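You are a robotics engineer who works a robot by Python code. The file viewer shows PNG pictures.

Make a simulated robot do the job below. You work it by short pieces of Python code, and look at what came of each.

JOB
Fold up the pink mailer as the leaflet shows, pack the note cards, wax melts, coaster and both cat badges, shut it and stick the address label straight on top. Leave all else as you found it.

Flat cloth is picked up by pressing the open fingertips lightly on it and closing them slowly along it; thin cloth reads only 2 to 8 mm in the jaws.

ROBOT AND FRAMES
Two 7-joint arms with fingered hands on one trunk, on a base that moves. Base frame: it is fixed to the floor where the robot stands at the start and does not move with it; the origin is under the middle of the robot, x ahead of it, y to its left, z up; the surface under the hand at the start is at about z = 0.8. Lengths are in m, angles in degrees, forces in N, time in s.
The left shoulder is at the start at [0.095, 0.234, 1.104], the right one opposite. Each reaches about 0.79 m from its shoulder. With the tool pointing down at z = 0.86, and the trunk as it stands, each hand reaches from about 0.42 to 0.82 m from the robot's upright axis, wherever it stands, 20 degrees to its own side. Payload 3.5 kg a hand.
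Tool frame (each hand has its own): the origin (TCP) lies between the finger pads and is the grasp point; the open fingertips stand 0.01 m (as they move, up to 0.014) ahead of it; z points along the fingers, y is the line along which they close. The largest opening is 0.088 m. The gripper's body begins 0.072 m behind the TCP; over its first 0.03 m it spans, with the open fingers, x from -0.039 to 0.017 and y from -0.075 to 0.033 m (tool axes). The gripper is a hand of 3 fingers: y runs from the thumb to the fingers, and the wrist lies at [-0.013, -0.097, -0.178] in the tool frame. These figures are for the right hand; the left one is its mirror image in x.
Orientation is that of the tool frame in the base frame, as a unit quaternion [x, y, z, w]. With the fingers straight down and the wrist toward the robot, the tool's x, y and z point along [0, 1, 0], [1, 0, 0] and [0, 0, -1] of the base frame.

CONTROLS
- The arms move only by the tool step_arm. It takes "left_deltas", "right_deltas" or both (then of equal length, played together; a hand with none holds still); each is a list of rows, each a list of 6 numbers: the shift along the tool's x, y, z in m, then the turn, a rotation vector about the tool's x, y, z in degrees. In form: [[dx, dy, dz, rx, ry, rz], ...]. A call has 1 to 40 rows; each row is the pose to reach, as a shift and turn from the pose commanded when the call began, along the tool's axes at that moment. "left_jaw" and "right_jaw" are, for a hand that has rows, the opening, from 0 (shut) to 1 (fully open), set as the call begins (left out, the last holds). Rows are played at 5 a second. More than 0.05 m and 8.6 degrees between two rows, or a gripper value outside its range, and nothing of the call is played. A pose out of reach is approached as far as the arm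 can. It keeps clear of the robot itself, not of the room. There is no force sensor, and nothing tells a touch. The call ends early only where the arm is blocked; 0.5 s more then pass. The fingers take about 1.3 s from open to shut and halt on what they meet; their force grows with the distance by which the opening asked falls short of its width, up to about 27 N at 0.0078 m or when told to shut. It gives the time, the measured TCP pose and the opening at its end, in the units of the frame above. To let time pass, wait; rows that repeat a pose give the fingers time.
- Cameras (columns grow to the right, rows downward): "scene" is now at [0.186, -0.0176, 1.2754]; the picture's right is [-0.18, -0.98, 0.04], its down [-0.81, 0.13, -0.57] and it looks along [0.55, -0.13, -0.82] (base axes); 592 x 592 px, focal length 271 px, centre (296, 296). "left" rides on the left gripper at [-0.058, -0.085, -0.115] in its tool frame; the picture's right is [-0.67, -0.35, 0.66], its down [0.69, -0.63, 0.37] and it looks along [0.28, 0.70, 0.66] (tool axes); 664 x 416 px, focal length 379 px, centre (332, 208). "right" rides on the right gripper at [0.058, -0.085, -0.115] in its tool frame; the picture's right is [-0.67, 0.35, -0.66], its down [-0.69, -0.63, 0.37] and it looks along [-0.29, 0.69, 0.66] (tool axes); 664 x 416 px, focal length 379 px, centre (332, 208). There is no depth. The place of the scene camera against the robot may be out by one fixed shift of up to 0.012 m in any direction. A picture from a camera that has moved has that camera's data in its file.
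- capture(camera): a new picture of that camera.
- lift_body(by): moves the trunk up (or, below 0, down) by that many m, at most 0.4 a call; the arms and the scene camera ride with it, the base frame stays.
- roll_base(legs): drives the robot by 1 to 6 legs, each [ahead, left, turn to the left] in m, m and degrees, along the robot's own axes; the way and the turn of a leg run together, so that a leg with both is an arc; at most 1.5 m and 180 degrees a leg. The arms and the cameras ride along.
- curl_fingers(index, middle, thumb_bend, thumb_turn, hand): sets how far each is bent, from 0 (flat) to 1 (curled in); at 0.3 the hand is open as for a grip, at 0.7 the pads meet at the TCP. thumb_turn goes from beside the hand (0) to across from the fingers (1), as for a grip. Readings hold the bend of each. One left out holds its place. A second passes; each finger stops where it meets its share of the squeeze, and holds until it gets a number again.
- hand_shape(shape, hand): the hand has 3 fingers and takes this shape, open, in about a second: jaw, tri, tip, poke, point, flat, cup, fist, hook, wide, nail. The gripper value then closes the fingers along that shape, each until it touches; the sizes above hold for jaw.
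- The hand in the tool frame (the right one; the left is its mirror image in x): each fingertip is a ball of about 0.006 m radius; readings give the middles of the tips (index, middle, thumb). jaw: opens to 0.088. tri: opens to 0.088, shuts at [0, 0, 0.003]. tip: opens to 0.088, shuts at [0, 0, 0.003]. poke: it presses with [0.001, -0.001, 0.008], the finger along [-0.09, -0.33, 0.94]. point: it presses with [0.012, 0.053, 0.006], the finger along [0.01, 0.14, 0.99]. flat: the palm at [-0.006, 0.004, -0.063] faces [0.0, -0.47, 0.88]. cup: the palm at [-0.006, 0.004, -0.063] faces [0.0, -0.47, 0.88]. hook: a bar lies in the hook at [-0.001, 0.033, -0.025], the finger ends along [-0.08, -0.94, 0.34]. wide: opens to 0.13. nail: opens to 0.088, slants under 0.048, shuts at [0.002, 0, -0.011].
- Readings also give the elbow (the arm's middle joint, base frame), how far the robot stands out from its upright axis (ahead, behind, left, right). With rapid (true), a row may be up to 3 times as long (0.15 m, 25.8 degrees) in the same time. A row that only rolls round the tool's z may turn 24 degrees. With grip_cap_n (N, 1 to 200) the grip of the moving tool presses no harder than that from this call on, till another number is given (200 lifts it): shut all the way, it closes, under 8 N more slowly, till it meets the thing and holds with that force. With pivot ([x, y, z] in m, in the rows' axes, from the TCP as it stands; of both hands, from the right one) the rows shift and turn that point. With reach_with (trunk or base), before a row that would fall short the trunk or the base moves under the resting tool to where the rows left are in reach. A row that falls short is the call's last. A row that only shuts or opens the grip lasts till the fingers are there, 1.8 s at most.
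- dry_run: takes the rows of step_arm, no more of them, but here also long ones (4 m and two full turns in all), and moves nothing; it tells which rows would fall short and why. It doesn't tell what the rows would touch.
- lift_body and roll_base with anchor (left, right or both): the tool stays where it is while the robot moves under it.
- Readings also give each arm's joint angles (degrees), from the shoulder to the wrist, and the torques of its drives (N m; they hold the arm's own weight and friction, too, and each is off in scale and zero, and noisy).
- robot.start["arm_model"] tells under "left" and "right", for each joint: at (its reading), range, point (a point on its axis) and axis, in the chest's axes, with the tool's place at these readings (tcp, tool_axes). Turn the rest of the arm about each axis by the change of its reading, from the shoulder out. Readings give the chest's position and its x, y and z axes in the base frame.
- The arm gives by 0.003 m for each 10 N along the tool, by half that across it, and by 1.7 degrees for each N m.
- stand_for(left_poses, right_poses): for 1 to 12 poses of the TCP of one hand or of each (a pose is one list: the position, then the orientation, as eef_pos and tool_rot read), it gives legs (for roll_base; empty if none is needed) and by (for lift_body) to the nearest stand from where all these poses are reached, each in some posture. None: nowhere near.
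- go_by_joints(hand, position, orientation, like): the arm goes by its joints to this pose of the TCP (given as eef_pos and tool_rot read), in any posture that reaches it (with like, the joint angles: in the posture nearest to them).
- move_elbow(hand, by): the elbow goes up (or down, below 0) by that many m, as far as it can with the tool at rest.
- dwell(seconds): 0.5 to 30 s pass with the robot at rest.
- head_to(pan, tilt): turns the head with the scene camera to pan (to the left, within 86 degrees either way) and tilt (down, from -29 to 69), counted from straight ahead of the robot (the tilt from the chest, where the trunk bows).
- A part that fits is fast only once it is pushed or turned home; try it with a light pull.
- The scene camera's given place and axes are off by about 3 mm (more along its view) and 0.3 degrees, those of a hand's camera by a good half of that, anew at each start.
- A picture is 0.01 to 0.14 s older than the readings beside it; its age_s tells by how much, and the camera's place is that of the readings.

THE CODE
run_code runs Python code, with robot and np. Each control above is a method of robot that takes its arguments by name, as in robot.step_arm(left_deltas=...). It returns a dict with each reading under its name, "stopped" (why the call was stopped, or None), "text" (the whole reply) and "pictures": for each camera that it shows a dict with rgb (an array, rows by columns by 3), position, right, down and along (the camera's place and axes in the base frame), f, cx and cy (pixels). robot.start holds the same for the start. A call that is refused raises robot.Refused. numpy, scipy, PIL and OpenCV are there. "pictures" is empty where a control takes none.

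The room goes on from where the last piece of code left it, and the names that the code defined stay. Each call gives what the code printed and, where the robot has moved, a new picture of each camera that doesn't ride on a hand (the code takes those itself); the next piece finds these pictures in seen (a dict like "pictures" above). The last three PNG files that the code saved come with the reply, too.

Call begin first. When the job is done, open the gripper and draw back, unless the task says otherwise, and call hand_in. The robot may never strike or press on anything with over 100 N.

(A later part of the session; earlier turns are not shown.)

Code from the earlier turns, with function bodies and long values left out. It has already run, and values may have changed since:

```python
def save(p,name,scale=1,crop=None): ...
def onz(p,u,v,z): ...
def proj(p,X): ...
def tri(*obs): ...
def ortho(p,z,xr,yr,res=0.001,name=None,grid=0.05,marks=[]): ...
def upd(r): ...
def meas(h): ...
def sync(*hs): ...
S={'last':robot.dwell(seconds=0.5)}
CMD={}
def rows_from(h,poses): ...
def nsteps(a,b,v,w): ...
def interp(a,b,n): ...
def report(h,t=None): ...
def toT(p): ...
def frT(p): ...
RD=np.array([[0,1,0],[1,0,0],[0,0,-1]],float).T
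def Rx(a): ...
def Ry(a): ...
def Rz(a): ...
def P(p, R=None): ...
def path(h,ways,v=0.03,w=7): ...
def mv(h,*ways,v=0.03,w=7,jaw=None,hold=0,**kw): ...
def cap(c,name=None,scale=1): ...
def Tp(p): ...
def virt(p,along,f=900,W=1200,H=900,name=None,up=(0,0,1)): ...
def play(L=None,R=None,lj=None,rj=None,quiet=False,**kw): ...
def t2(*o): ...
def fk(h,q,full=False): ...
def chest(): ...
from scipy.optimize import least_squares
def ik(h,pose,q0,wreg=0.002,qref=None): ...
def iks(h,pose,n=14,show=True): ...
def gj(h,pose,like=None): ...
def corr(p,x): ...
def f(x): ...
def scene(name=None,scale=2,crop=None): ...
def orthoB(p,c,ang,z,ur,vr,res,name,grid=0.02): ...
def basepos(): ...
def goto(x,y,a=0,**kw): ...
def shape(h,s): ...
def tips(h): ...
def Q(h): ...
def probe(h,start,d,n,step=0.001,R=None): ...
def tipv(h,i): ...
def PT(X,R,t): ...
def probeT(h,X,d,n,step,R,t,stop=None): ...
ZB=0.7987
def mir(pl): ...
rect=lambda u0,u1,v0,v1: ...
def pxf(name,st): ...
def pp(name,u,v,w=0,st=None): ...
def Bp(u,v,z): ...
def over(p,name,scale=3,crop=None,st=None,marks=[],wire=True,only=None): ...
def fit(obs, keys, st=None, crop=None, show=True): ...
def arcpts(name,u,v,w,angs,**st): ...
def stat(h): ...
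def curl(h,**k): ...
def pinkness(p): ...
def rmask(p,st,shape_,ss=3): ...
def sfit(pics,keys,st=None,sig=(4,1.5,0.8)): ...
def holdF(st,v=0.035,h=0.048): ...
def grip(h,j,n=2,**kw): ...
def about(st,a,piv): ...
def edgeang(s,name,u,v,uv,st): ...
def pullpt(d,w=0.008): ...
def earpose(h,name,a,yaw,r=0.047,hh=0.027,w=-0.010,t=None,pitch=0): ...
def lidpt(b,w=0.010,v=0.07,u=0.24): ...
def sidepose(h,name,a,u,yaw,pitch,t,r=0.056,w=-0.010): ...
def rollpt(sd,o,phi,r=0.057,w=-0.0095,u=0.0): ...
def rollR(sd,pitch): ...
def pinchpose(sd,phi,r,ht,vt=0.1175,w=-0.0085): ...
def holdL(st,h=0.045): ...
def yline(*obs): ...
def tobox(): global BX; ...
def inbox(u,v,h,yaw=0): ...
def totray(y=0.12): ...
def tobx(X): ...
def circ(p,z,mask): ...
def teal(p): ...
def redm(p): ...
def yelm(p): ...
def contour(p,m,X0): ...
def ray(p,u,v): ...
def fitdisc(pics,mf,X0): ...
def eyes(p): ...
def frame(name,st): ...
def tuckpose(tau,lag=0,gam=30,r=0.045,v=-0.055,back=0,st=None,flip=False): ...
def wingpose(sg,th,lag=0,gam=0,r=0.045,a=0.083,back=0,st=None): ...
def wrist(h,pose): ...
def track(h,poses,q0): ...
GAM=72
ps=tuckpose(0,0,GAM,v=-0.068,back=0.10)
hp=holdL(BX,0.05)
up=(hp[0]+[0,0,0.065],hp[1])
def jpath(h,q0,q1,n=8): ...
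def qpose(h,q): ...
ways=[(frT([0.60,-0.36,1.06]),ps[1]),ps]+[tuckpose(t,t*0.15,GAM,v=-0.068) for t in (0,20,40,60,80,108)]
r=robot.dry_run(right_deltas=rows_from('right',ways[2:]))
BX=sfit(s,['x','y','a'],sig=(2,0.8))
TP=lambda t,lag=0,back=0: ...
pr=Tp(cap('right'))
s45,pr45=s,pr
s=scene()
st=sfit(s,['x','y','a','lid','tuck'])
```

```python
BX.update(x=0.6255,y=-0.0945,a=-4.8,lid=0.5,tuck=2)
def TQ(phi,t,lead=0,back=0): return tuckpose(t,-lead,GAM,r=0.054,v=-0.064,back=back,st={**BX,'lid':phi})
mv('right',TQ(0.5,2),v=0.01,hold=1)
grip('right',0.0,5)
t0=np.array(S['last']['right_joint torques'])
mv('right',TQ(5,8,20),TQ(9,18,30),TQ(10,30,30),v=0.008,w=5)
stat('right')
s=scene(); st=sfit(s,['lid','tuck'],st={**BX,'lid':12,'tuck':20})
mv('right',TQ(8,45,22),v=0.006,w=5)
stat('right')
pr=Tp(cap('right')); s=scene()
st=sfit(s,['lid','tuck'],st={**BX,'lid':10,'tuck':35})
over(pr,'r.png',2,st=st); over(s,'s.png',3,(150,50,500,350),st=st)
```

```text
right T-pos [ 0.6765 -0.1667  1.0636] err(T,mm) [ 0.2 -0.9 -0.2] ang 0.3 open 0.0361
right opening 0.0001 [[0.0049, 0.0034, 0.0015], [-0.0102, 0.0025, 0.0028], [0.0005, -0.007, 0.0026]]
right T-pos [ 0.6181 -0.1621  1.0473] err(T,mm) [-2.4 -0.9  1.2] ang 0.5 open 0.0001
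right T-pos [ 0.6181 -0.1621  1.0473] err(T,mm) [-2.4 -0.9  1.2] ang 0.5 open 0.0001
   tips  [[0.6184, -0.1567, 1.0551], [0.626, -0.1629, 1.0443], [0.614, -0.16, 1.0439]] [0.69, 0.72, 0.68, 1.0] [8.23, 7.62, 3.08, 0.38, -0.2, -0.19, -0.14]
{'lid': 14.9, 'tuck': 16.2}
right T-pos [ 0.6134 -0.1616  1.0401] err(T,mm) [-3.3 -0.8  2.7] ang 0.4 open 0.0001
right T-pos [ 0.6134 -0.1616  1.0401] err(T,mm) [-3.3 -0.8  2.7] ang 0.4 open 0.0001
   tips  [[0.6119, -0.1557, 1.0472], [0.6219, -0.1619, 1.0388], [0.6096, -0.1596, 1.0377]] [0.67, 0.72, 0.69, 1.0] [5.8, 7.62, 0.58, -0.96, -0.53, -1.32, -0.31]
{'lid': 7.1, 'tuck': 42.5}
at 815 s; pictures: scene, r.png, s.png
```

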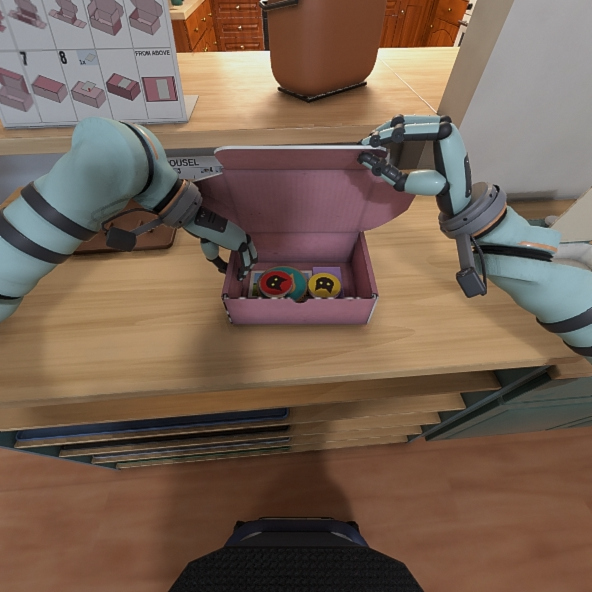

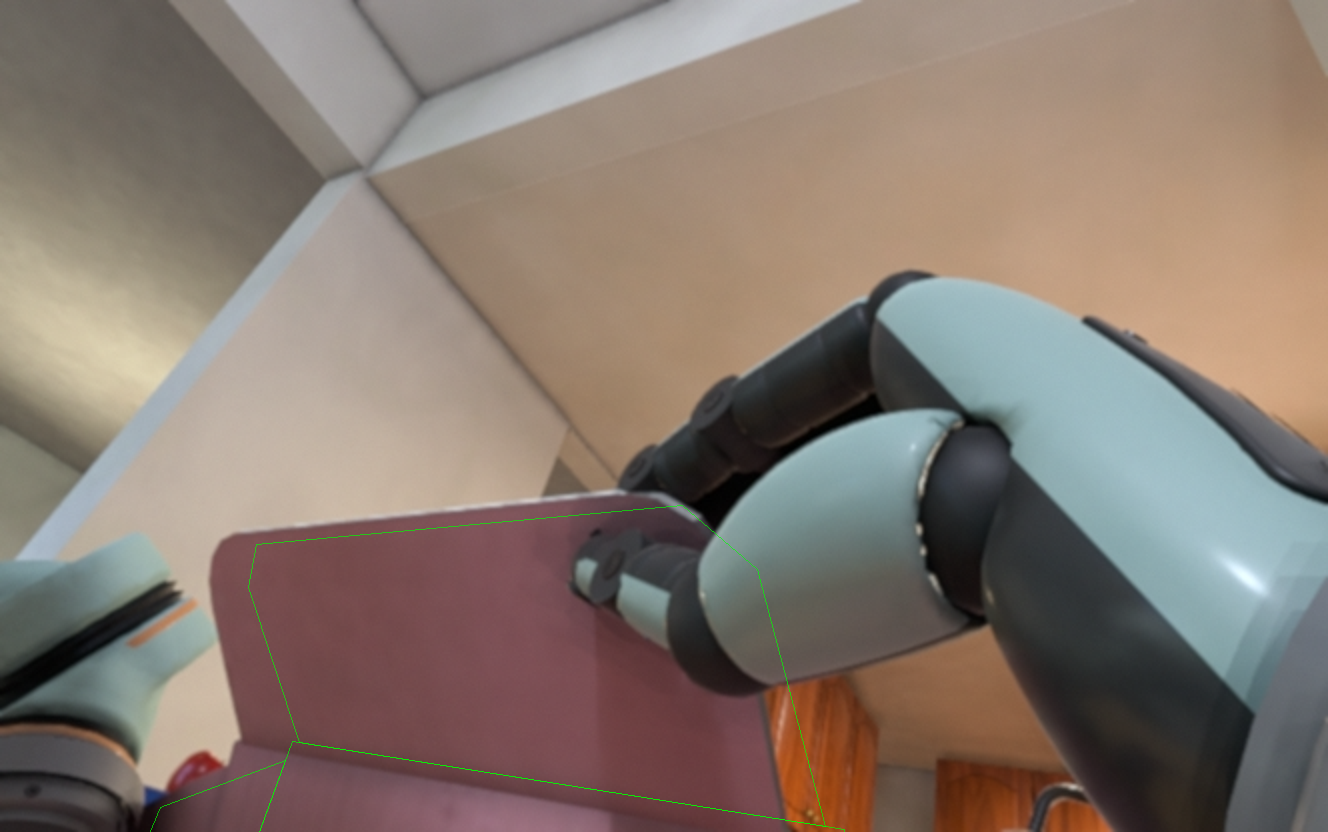

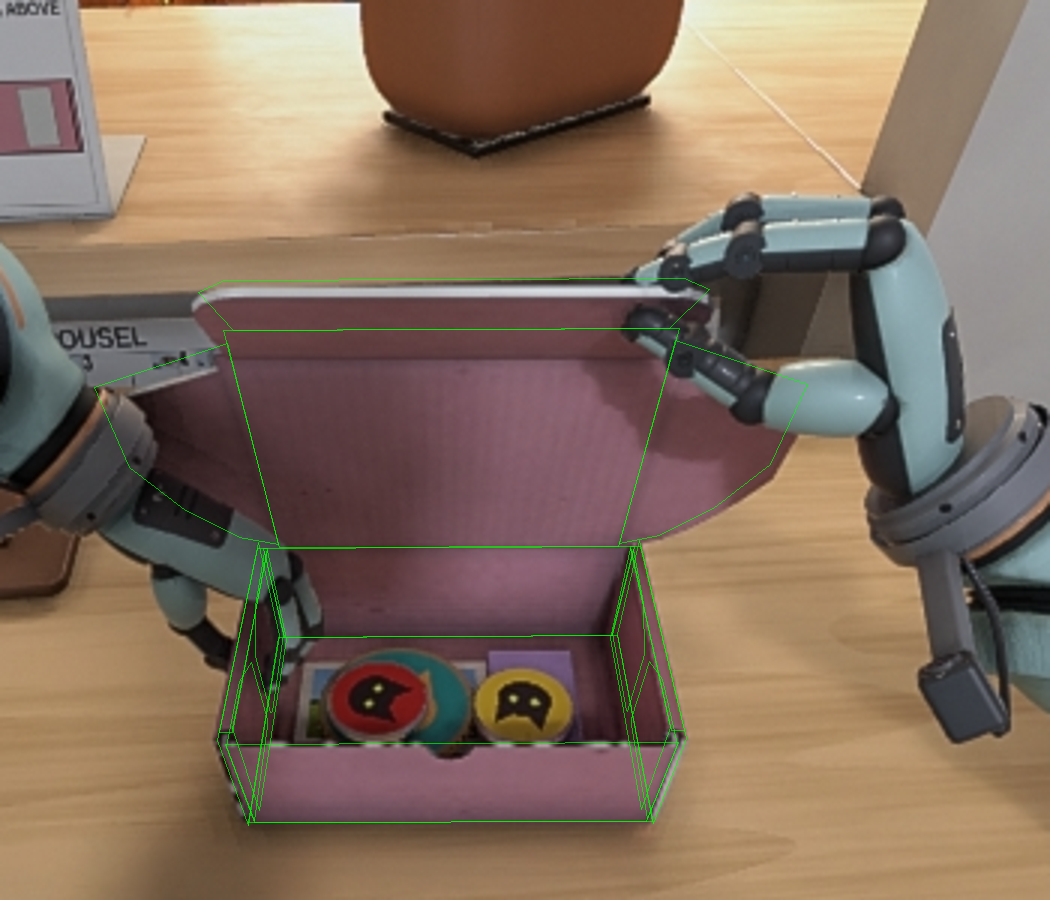

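```python
mv('right',TQ(3,60,15),TQ(0,75,8),v=0.006,w=4)
stat('right')
pr=Tp(cap('right')); s=scene(); st={**BX,'lid':2,'tuck':70}
over(s,'s0.png',3,(150,50,500,350),st=st)
mv('right',TQ(0,92,2),TQ(0,110,-6),v=0.006,w=4,hold=2)
stat('right');print(Q('right'))
pr=Tp(cap('right')); s=scene(); st={**BX,'lid':0,'tuck':108}
over(pr,'r.png',2,st=st); over(s,'s.png',3,(150,50,500,350),st=st)
```

```text
right T-pos [ 0.6254 -0.1614  1.0207] err(T,mm) [-1.2  0.3  0.9] ang 0.3 open 0.0001
right T-pos [ 0.6254 -0.1614  1.0207] err(T,mm) [-1.2  0.3  0.9] ang 0.3 open 0.0001
   tips  [[0.6223, -0.158, 1.0252], [0.6346, -0.1626, 1.0219], [0.6258, -0.1614, 1.0145]] [0.71, 0.71, 0.68, 1.0] [8.58, 7.26, 3.38, 1.07, -0.07, -0.36, -0.08]
right T-pos [ 0.6289 -0.1604  0.987 ] err(T,mm) [-0.4  1.5  1.2] ang 0.1 open 0.0001
right T-pos [ 0.6289 -0.1604  0.987 ] err(T,mm) [-0.4  1.5  1.2] ang 0.1 open 0.0001
   tips  [[0.6249, -0.1568, 0.9882], [0.6372, -0.1601, 0.9932], [0.634, -0.1601, 0.9808]] [0.72, 0.7, 0.68, 1.0] [9.43, 6.76, 3.72, 1.09, 0.0, -0.26, 0.01]
[55.4, 48.4, -31.4, 95.2, -1.2, 56.8, 29.7]
at 819 s; pictures: scene, s0.png, r.png, s.png
```

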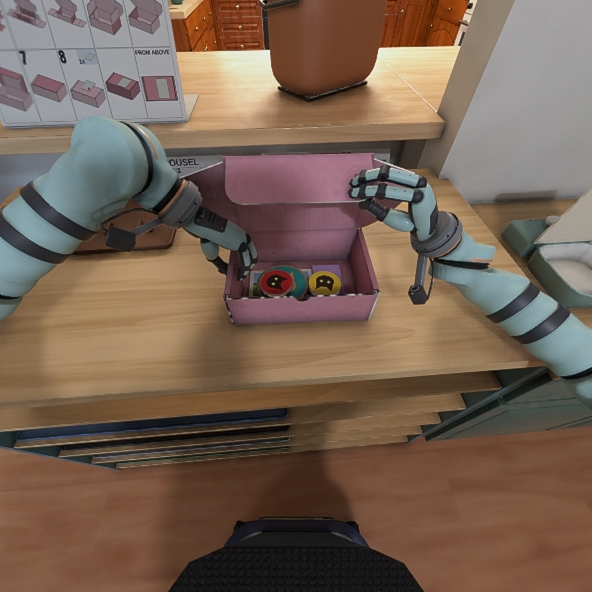

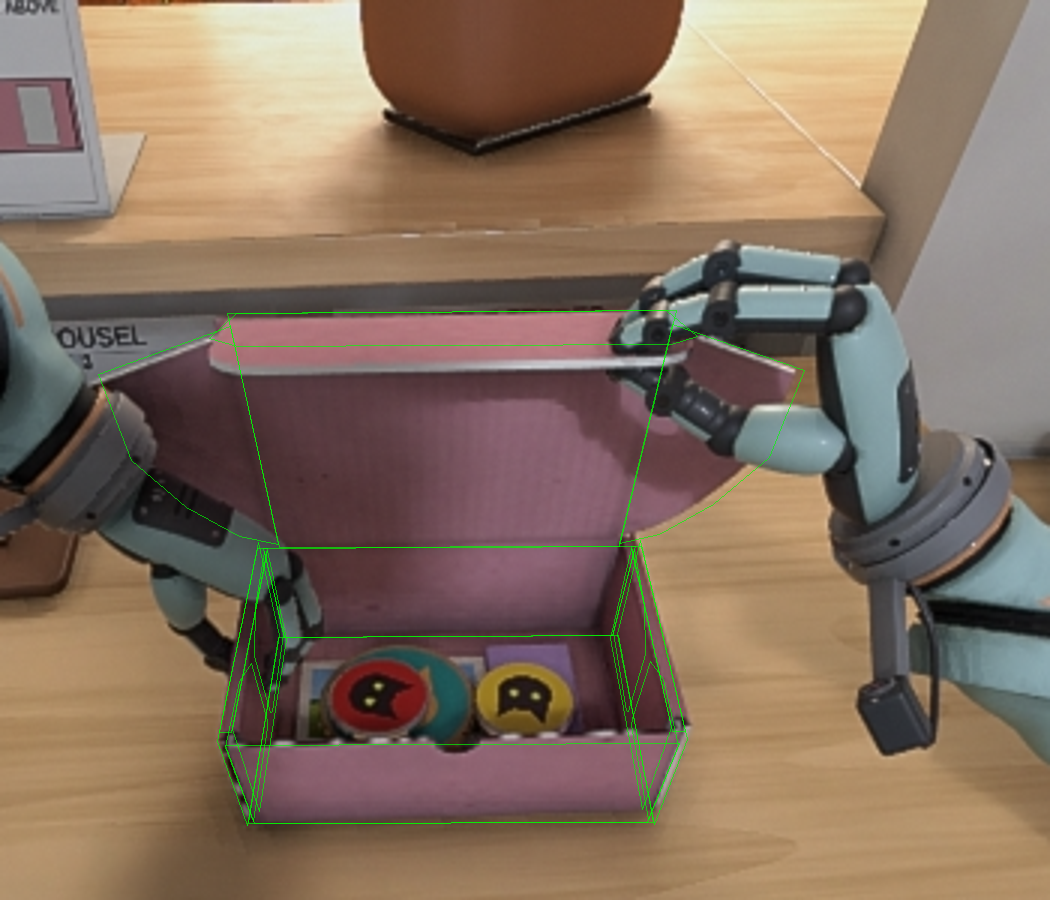

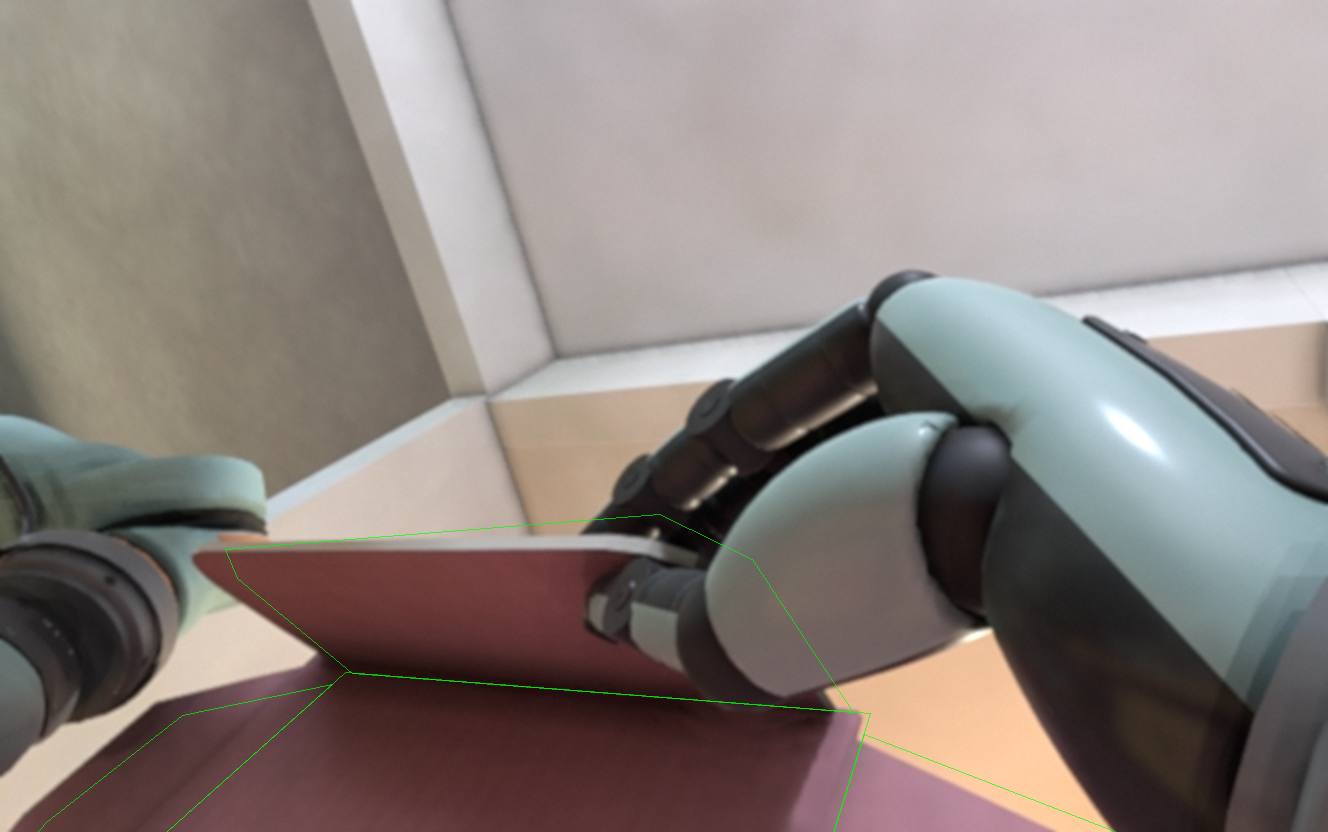

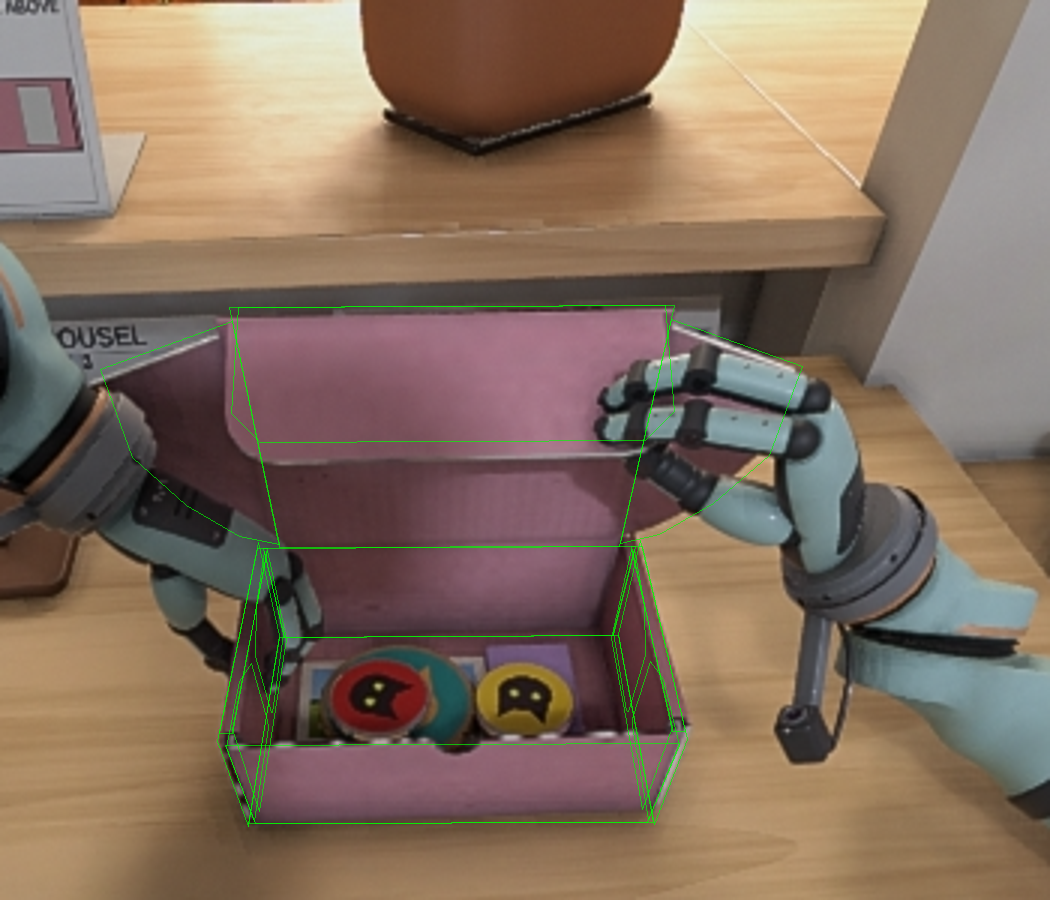

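```python
mv('right',TQ(1,92,0),TQ(1,76,0),v=0.008,w=5)
grip('right',0.35,3)
mv('right',TQ(1,76,0,0.04),TQ(1,76,0,0.09),v=0.02)
grip('left',0.36,3)
mv('left',up,v=0.015)
s=scene()
BX=sfit(s,['x','y','a','lid','tuck'],st={**BX,'lid':2,'tuck':75})
pl=Tp(cap('left'));pr=Tp(cap('right'))
over(pl,'l.png',2);over(pr,'r.png',2); over(s,'s.png',3,(150,50,500,350))
```

```text
right T-pos [ 0.6229 -0.161   1.017 ] err(T,mm) [-1.   0.4 -0.8] ang 0.2 open 0.0001
right opening 0.0309 [[0.0045, 0.0211, 0.0035], [-0.0092, 0.0207, 0.0035], [-0.0004, -0.0221, 0.0021]]
right T-pos [ 0.5896 -0.2451  1.022 ] err(T,mm) [ 0.1 -0.6 -1.1] ang 0.2 open 0.0309
left opening 0.032 [[-0.0054, 0.0208, 0.0029], [0.0093, 0.0221, 0.0033], [-0.0006, -0.0223, 0.0021]]
left T-pos [0.6353 0.0108 0.9133] err(T,mm) [ 1.9  1.1 -0.4] ang 0.1 open 0.0323
{'x': 0.6269, 'y': -0.0949, 'a': -3.6, 'lid': -5.8, 'tuck': 67.8}
at 827 s; pictures: scene, l.png, r.png, s.png
```

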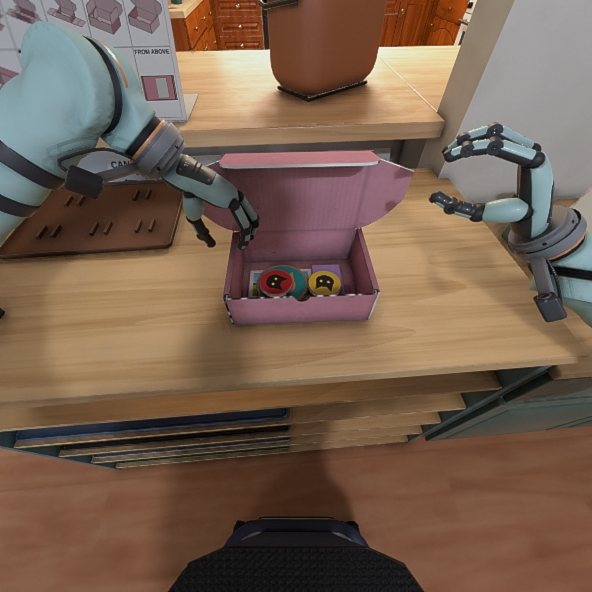

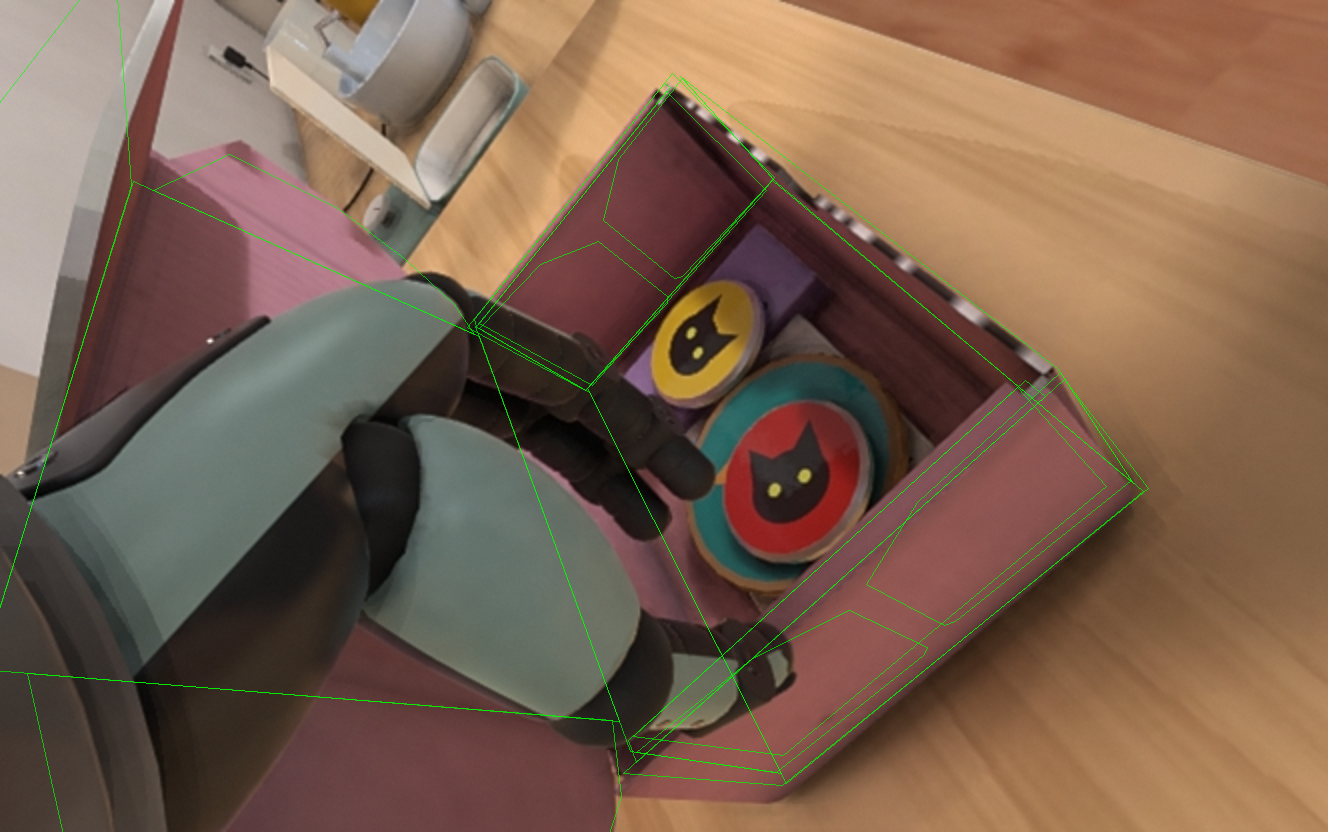

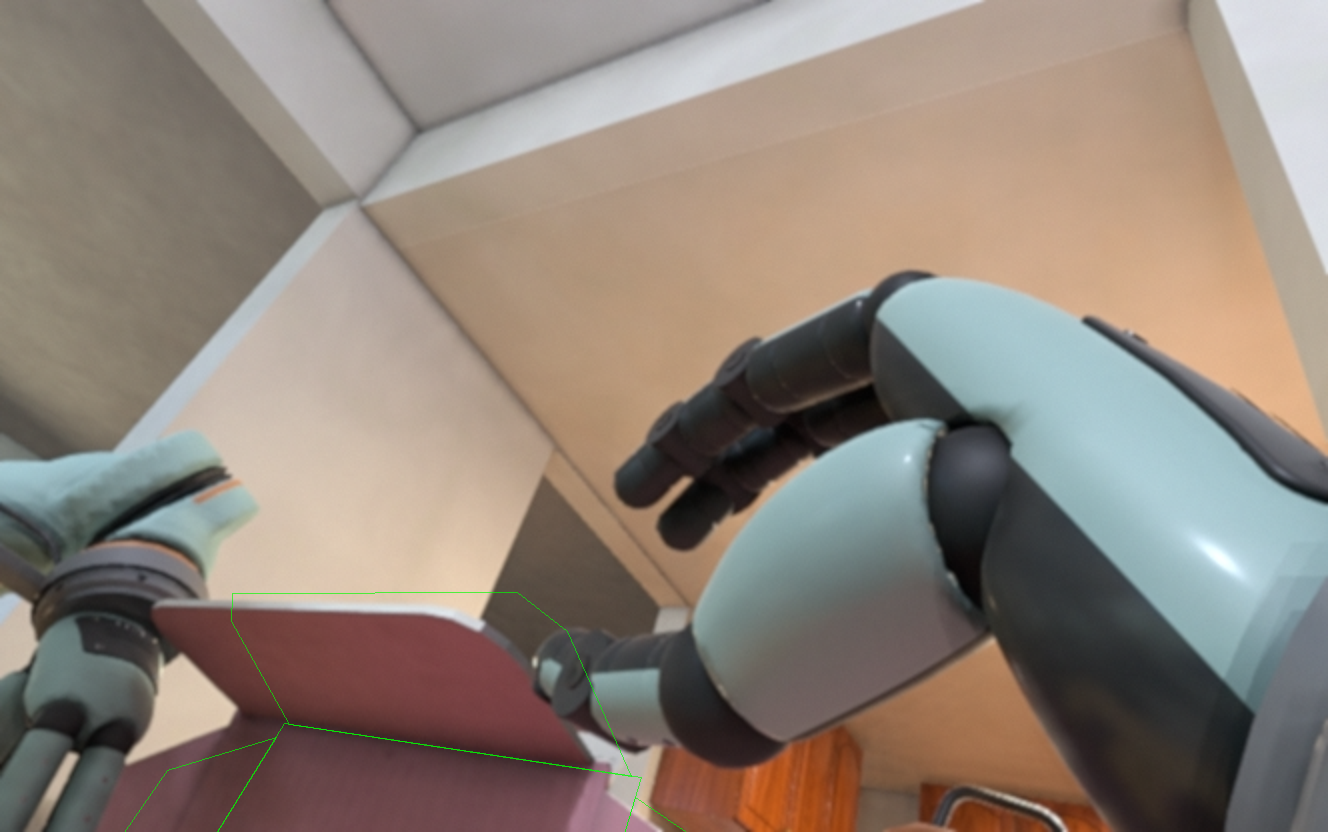

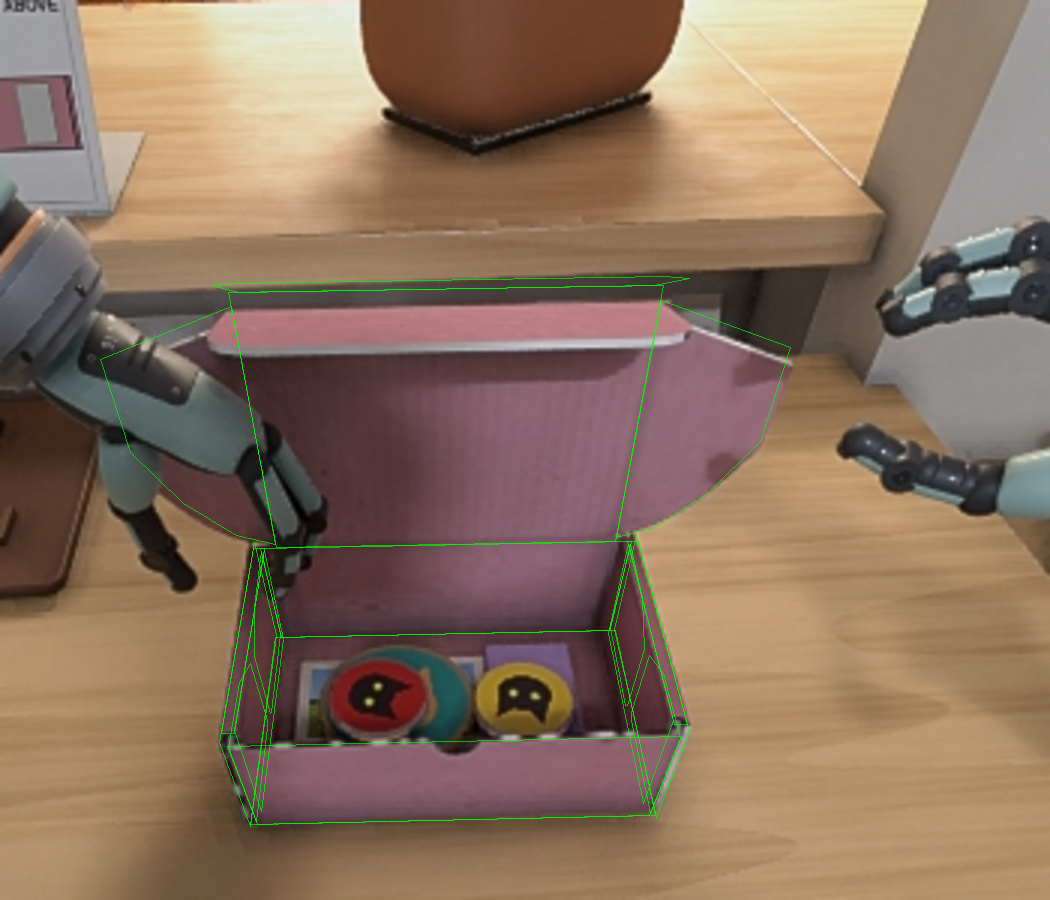

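```python
def pfit(obs,keys,st=None,prior=0.02):
    st=dict(st or BX); sc=np.array([0.001 if k in('x','y','z') else 1. for k in keys]); x0=np.array([st.get(k,ZB if k=='z' else 0) for k in keys],float)
    def mk(x): s_=dict(st); s_.update(dict(zip(keys,map(float,x0+x*sc)))); return s_
    def f(x):
        s_=mk(x); return np.concatenate([proj(p_,pp(n,u,v,0,s_))-np.array(px) for p_,n,u,v,px in obs]+[x*prior])
    r_=least_squares(f,np.zeros(len(keys)),loss='soft_l1'); s_=mk(r_.x)
    print({k:round(s_[k],4 if k in 'xyz' else 1) for k in keys},np.round(r_.fun[:2*len(obs)],1)); return s_
c3=lambda x,y:(150+x/3,50+y/3)
h2=lambda x,y:(x/2,y/2)
obs=[(s,'lid',0.280,-0.096,c3(662,301)),(s,'wR',0.25,-0.161,c3(792,364)),(s,'tuck',0.347,-0.075,c3(660,342)),(s,'tuck',0.347,0.075,c3(235,351)),
(s,'base',-0.0705,0.1085,c3(252,824)),(s,'base',-0.0705,-0.1085,c3(655,818)),(pl,'wR',0.25,-0.161,h2(246,141)),(pl,'lid',0.280,-0.096,h2(152,152)),(pr,'lid',0.280,0.096,h2(237,714)),(pr,'tuck',0.347,0.075,h2(178,606)),
(pl,'base',-0.0705,0.1085,h2(1140,490)),(pl,'base',0.0705,0.1085,h2(775,800))]
BX=pfit(obs,['x','y','a','lid','tuck'],st={**BX,'lid':0,'tuck':78})
over(pl,'l.png',2);over(pr,'r.png',2); over(s,'s.png',3,(150,50,500,350))
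```

```text
{'x': 0.6308, 'y': -0.094, 'a': -2.9, 'lid': 1.7, 'tuck': 73.2} [ 1.5 -2.2 -0.3 -2.4 -1.6 -0.2  3.3 -0.2 -0.6 -0.7 -0.5 -3.  -3.1 -0.5 -3.8 -1.6 10.4 -4.3 -4.6 -1.7 -0.1  3.3  3.2 -2.3]
at 827 s; pictures: l.png, r.png, s.png
```

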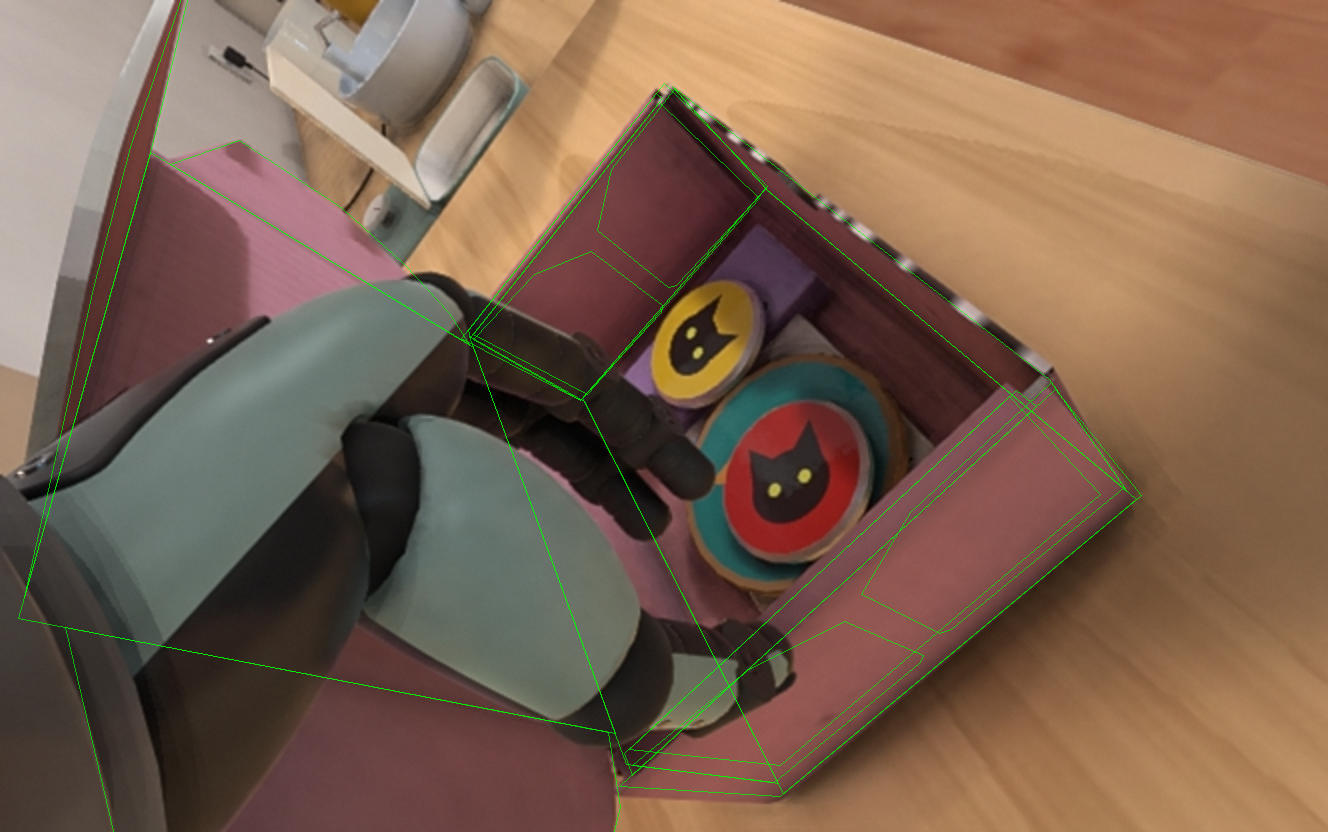

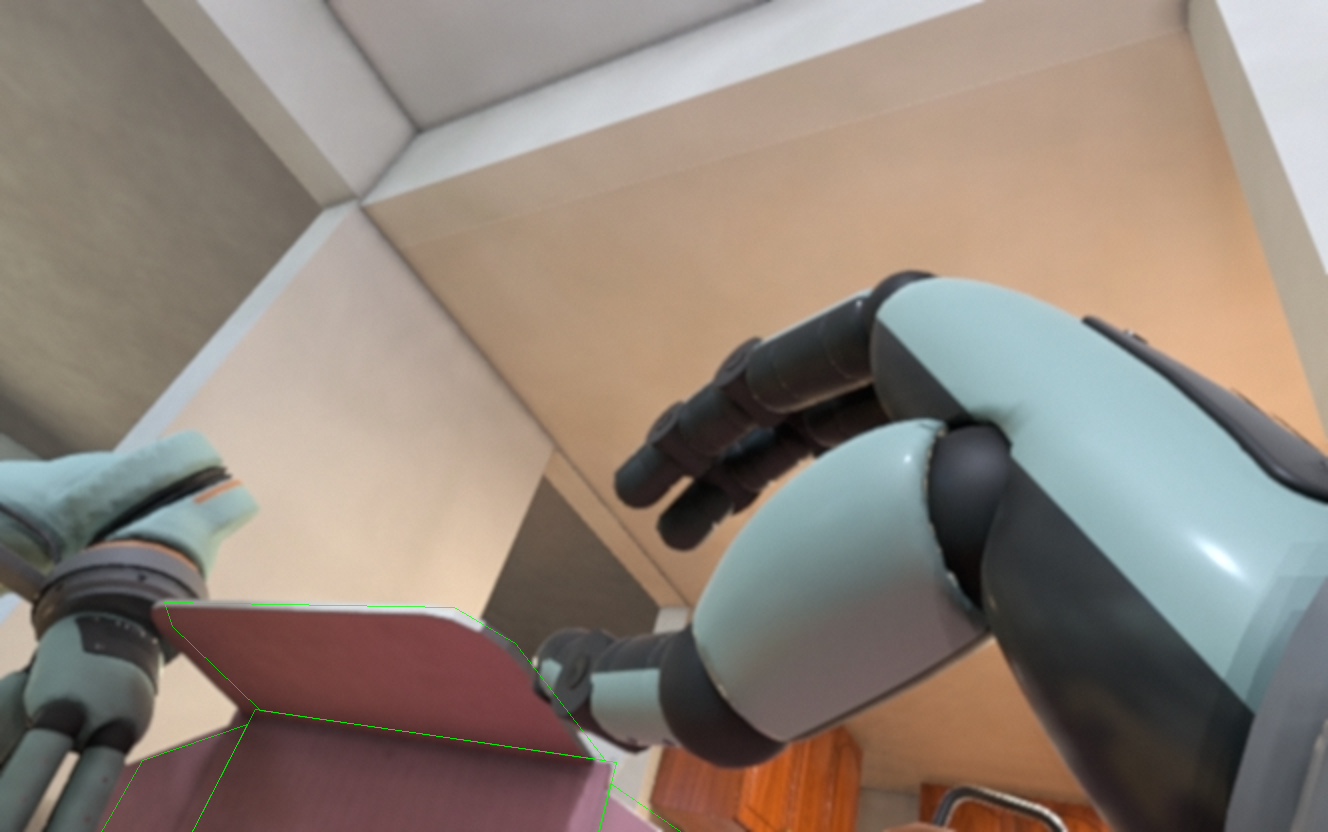

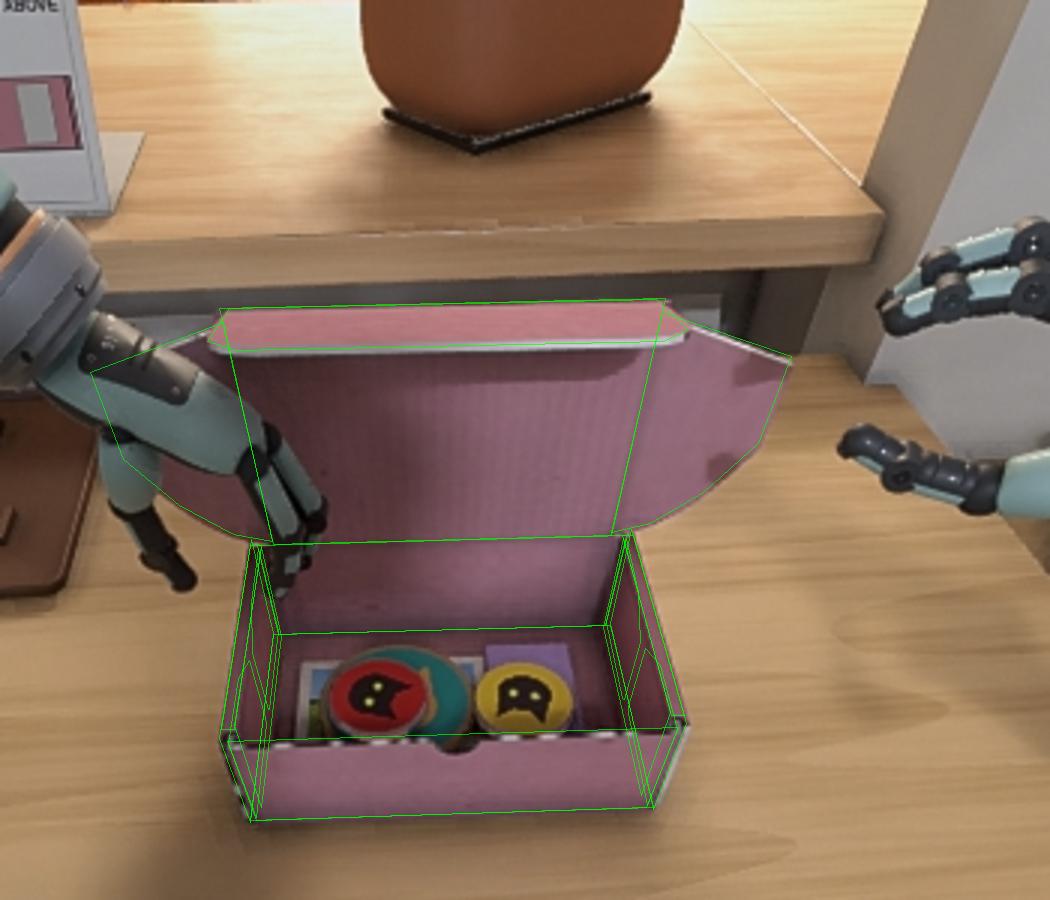

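```python
BX.update(x=0.6288,y=-0.0945,a=-3.4,lid=1,tuck=74)
SCH=[(0,0),(5,18),(15,38),(28,54),(45,58),(62,56),(80,54)]
def WP(sg,th,hand,back=0,gam=0): return wingpose(sg,th,th-hand,gam,r=0.046,a=0.083,back=back)
for gam in (0,15):
  for h,sg in (('left',1),('right',-1)):
    pre=[P([0.60,0.12,0.97],Rz(-90)@Ry(-30)@RD)] if sg>0 else []
    ways=pre+[WP(sg,0,0,0.07,gam)]+[WP(sg,t,k,0,gam) for t,k in SCH]
    r=robot.dry_run(**{h+'_deltas':rows_from(h,ways)}); print(h,gam,r['text'][:600])
    track(h,ways,Q(h))
```

```text
left 0 every row is in reach
left fingertips at the last pose, as now bent (base frame): [[0.644, -0.173, 0.957], [0.645, -0.173, 0.943], [0.608, -0.196, 0.951]]
    [ 55.  60.   1. 101. 151. -98. -11.] 0.0 0.0 m 13 el [0.409 0.397 0.902] wr [0.613 0.293 1.076]
    [ 44.  68. -17.  99. 152. -29.  24.] 0.0 0.0 m 12 el [0.365 0.428 0.899] wr [0.619 0.3   0.937]
    [ 54.  68. -31. 104. 144. -14.  25.] 0.0 0.0 m 20 el [0.395 0.413 0.912] wr [0.614 0.23  0.937]
    [ 60.  76. -46. 119. 150.  26.   5.] 0.0 0.0 m 14 el [0.391 0.428 0.953] wr [0.557 0.194 0.935]
    [ 63.  70. -50. 130. 144.  68. -19.] 0.0 0.0 m 14 el [0.411 0.407 0.935] wr [0.506 0.137 0.932]
    [ 65.  58. -53. 133. 127. 103. -40.] 0.0 0.0 m 11 el [0.44  0.362 0.899] wr [0.477 0.079 0.931]
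    [ 66.  53. -54. 134. 118. 114. -49.] 0.0 0.0 m 10 el [0.449 0.341 0.885] wr [0.464 0.058 0.93 ]
    [ 66.  52. -55. 135. 118. 114. -49.] 0.0 0.0 m 9 el [0.45  0.338 0.882] wr [0.456 0.054 0.93 ]
    [ 67.  51. -56. 135. 118. 113. -49.] 0.0 0.0 m 9 el [0.453 0.331 0.881] wr [0.452 0.048 0.93 ]
right 0 every row is in reach
right fingertips at the last pose, as now bent (base frame): [[0.558, -0.4, 0.959], [0.558, -0.4, 0.944], [0.546, -0.359, 0.952]]
    [ 70.  84. -61.  94.  17.  36. 139.] 0.0 0.0 m 33 el [ 0.303 -0.564  1.001] wr [ 0.572 -0.485  0.937]
    [ 71.  77. -57. 100.  22.  21. 139.] 0.0 0.0 m 33 el [ 0.327 -0.551  0.98 ] wr [ 0.576 -0.415  0.937]
    [ 48.  67. -27. 115.  17. -15. 150.] 0.0 0.0 m 22 el [ 0.298 -0.546  0.897] wr [ 0.523 -0.373  0.935]
    [ 42.  51. -20. 127.   9. -52. 160.] 0.0 0.0 m 12 el [ 0.298 -0.503  0.823] wr [ 0.48  -0.309  0.932]
    [ 42.  35. -22. 131.   0. -78. 162.] 0.0 0.0 m 10 el [ 0.31  -0.437  0.772] wr [ 0.458 -0.249  0.931]
    [ 42.  30. -24. 132.  -4. -85. 163.] 0.0 0.0 m 9 el [ 0.312 -0.412  0.758] wr [ 0.447 -0.226  0.93 ]
    [ 42.  30. -25. 134.  -3. -85. 162.] 0.0 0.0 m 10 el [ 0.311 -0.412  0.758] wr [ 0.44  -0.222  0.93 ]
    [ 43.  29. -27. 134.  -3. -84. 162.] 0.0 0.0 m 10 el [ 0.313 -0.409  0.757] wr [ 0.436 -0.215  0.93 ]
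left 15 every row is in reach
left fingertips at the last pose, as now bent (base frame): [[0.645, -0.174, 0.957], [0.644, -0.171, 0.943], [0.608, -0.196, 0.951]]
    [ 55.  60.   1. 101. 151. -98. -11.] 0.0 0.0 m 13 el [0.409 0.397 0.902] wr [0.613 0.293 1.076]
    [ 53.  78. -23. 102. 134. -31.  44.] 0.0 0.0 m 30 el [0.372 0.441 0.958] wr [0.615 0.295 1.003]
    [ 64.  76. -40. 107. 112. -19.  59.] 0.0 0.0 m 37 el [0.402 0.422 0.965] wr [0.612 0.227 0.985]
    [ 46.  53. -11. 120.  56. -51. 114.] 0.0 0.0 m 24 el [0.388 0.38  0.844] wr [0.555 0.192 0.982]
    [ 45.  36. -10. 131.  33. -81. 136.] 0.0 0.0 m 13 el [0.389 0.311 0.785] wr [0.505 0.134 0.979]
    [  47.   21.  -16.  133.   16. -101.  145.] 0.0 0.0 m 11 el [0.389 0.238 0.757] wr [0.477 0.078 0.978]
    [  48.   17.  -19.  134.   10. -107.  147.] 0.0 0.0 m 10 el [0.386 0.214 0.751] wr [0.464 0.056 0.977]
    [  47.   16.  -20.  135.   10. -107.  147.] 0.0 0.0 m 9 el [0.384 0.212 0.749] wr [0.456 0.053 0.977]
    [  48.   15.  -22.  135.   10. -107.  146.] 0.0 0.0 m 9 el [0.384 0.207 0.749] wr [0.451 0.047 0.977]
right 15 every row is in reach
right fingertips at the last pose, as now bent (base frame): [[0.559, -0.399, 0.959], [0.556, -0.401, 0.944], [0.546, -0.359, 0.953]]
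    [ 88.  90. -74.  97.  -1.  29. 158.] 0.1 0.0 m 14 el [ 0.298 -0.563  1.051] wr [ 0.569 -0.479  1.003]
    [ 88.  83. -73. 103.   2.  15. 161.] 0.0 0.0 m 11 el [ 0.328 -0.551  1.036] wr [ 0.574 -0.412  0.985]
    [ 79.  85. -62. 118.  11. -20. 171.] 0.0 0.0 m 1 el [ 0.311 -0.56   1.022] wr [ 0.522 -0.37   0.982]
    [ 61.  71. -39. 130.  27. -64. 171.] 0.0 0.0 m 1 el [ 0.325 -0.547  0.943] wr [ 0.479 -0.307  0.979]
    [  55.   48.  -29.  133.   28. -101.  171.] 0.0 0.0 m 1 el [ 0.354 -0.48   0.846] wr [ 0.458 -0.248  0.978]
    [  55.   40.  -29.  135.   25. -111.  171.] 0.0 0.0 m 1 el [ 0.36  -0.448  0.819] wr [ 0.447 -0.225  0.977]
    [  55.   40.  -29.  136.   26. -111.  171.] 0.0 0.0 m 1 el [ 0.361 -0.446  0.818] wr [ 0.44  -0.22   0.977]
    [  55.   39.  -31.  136.   26. -110.  171.] 0.0 0.0 m 1 el [ 0.364 -0.442  0.818] wr [ 0.436 -0.214  0.977]
at 827 s; pictures: scene
```

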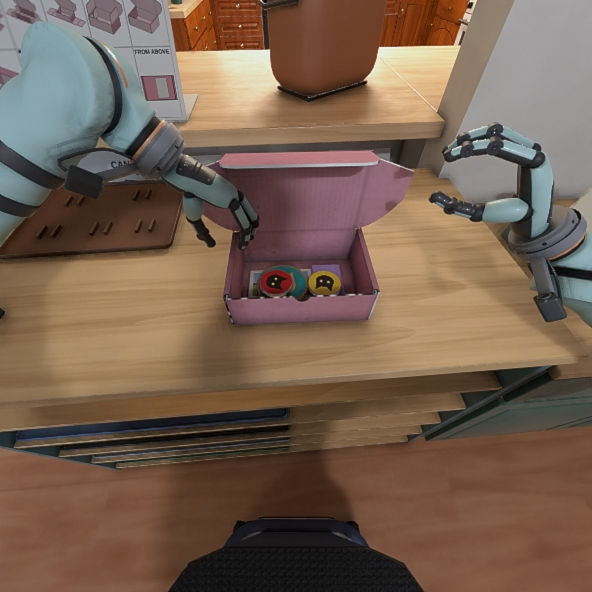

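```python
print('feeder',onz(s,505,232,0.80).round(3),onz(s,530,255,0.84).round(3),onz(s,545,262,0.84).round(3))
mv('left',P([0.61,0.07,0.92],Rz(-92)@RD),P([0.60,0.12,0.95],Rz(-92)@Ry(-25)@RD),v=0.02)
mv('right',(CMD['right'][0]+frT([-0.01,-0.05,-0.03]),CMD['right'][1]),v=0.02)
r=upd(robot.lift_body(by=0.04)); sync(); print(r['stopped'])
goto(0.055,-0.06,-3.4)
print(chest()[0]); 
L=path('left',[WP(1,0,0,0.09),WP(1,0,0,0.06)],0.02,6); R=path('right',[WP(-1,0,0,0.09),WP(-1,0,0,0.06)],0.02,6)
play(L=L,R=R,lj=0.4,rj=0.4)
for h in ('left','right'): print(Q(h),toT(S['last'][h+'_elbow']))
s=scene(); pl=Tp(cap('left'));pr=Tp(cap('right'))
over(pl,'l.png',2);over(pr,'r.png',2); over(s,'s.png',2)
```

```text
feeder [ 0.742 -0.537  0.8  ] [ 0.635 -0.495  0.84 ] [ 0.617 -0.51   0.84 ]
left T-pos [0.6015 0.1208 0.9487] err(T,mm) [ 1.5  0.8 -1.3] ang 0.4 open 0.0323
right T-pos [ 0.5797 -0.2942  0.9917] err(T,mm) [ 0.2  0.2 -1.4] ang 0.2 open 0.0309
None
base [ 0.0542 -0.0556 -3.3   ] None
[ 0.0863 -0.0888  1.0536]
left T-pos [0.7036 0.1059 0.9564] err(T,mm) [ 0.2 -0.5  0.9] ang 0.4 open 0.0356
right T-pos [ 0.6808 -0.3033  0.9562] err(T,mm) [ 1.7 -0.5  0.7] ang 0.3 open 0.035
[42.7, 47.6, -8.4, 85.7, 134.6, -46.6, 33.3] [0.3424 0.3619 0.8748]
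[67.7, 75.0, -64.9, 86.0, 18.7, 37.2, 133.0] [ 0.3056 -0.5587  1.0235]
at 837 s; pictures: scene, l.png, r.png, s.png
```

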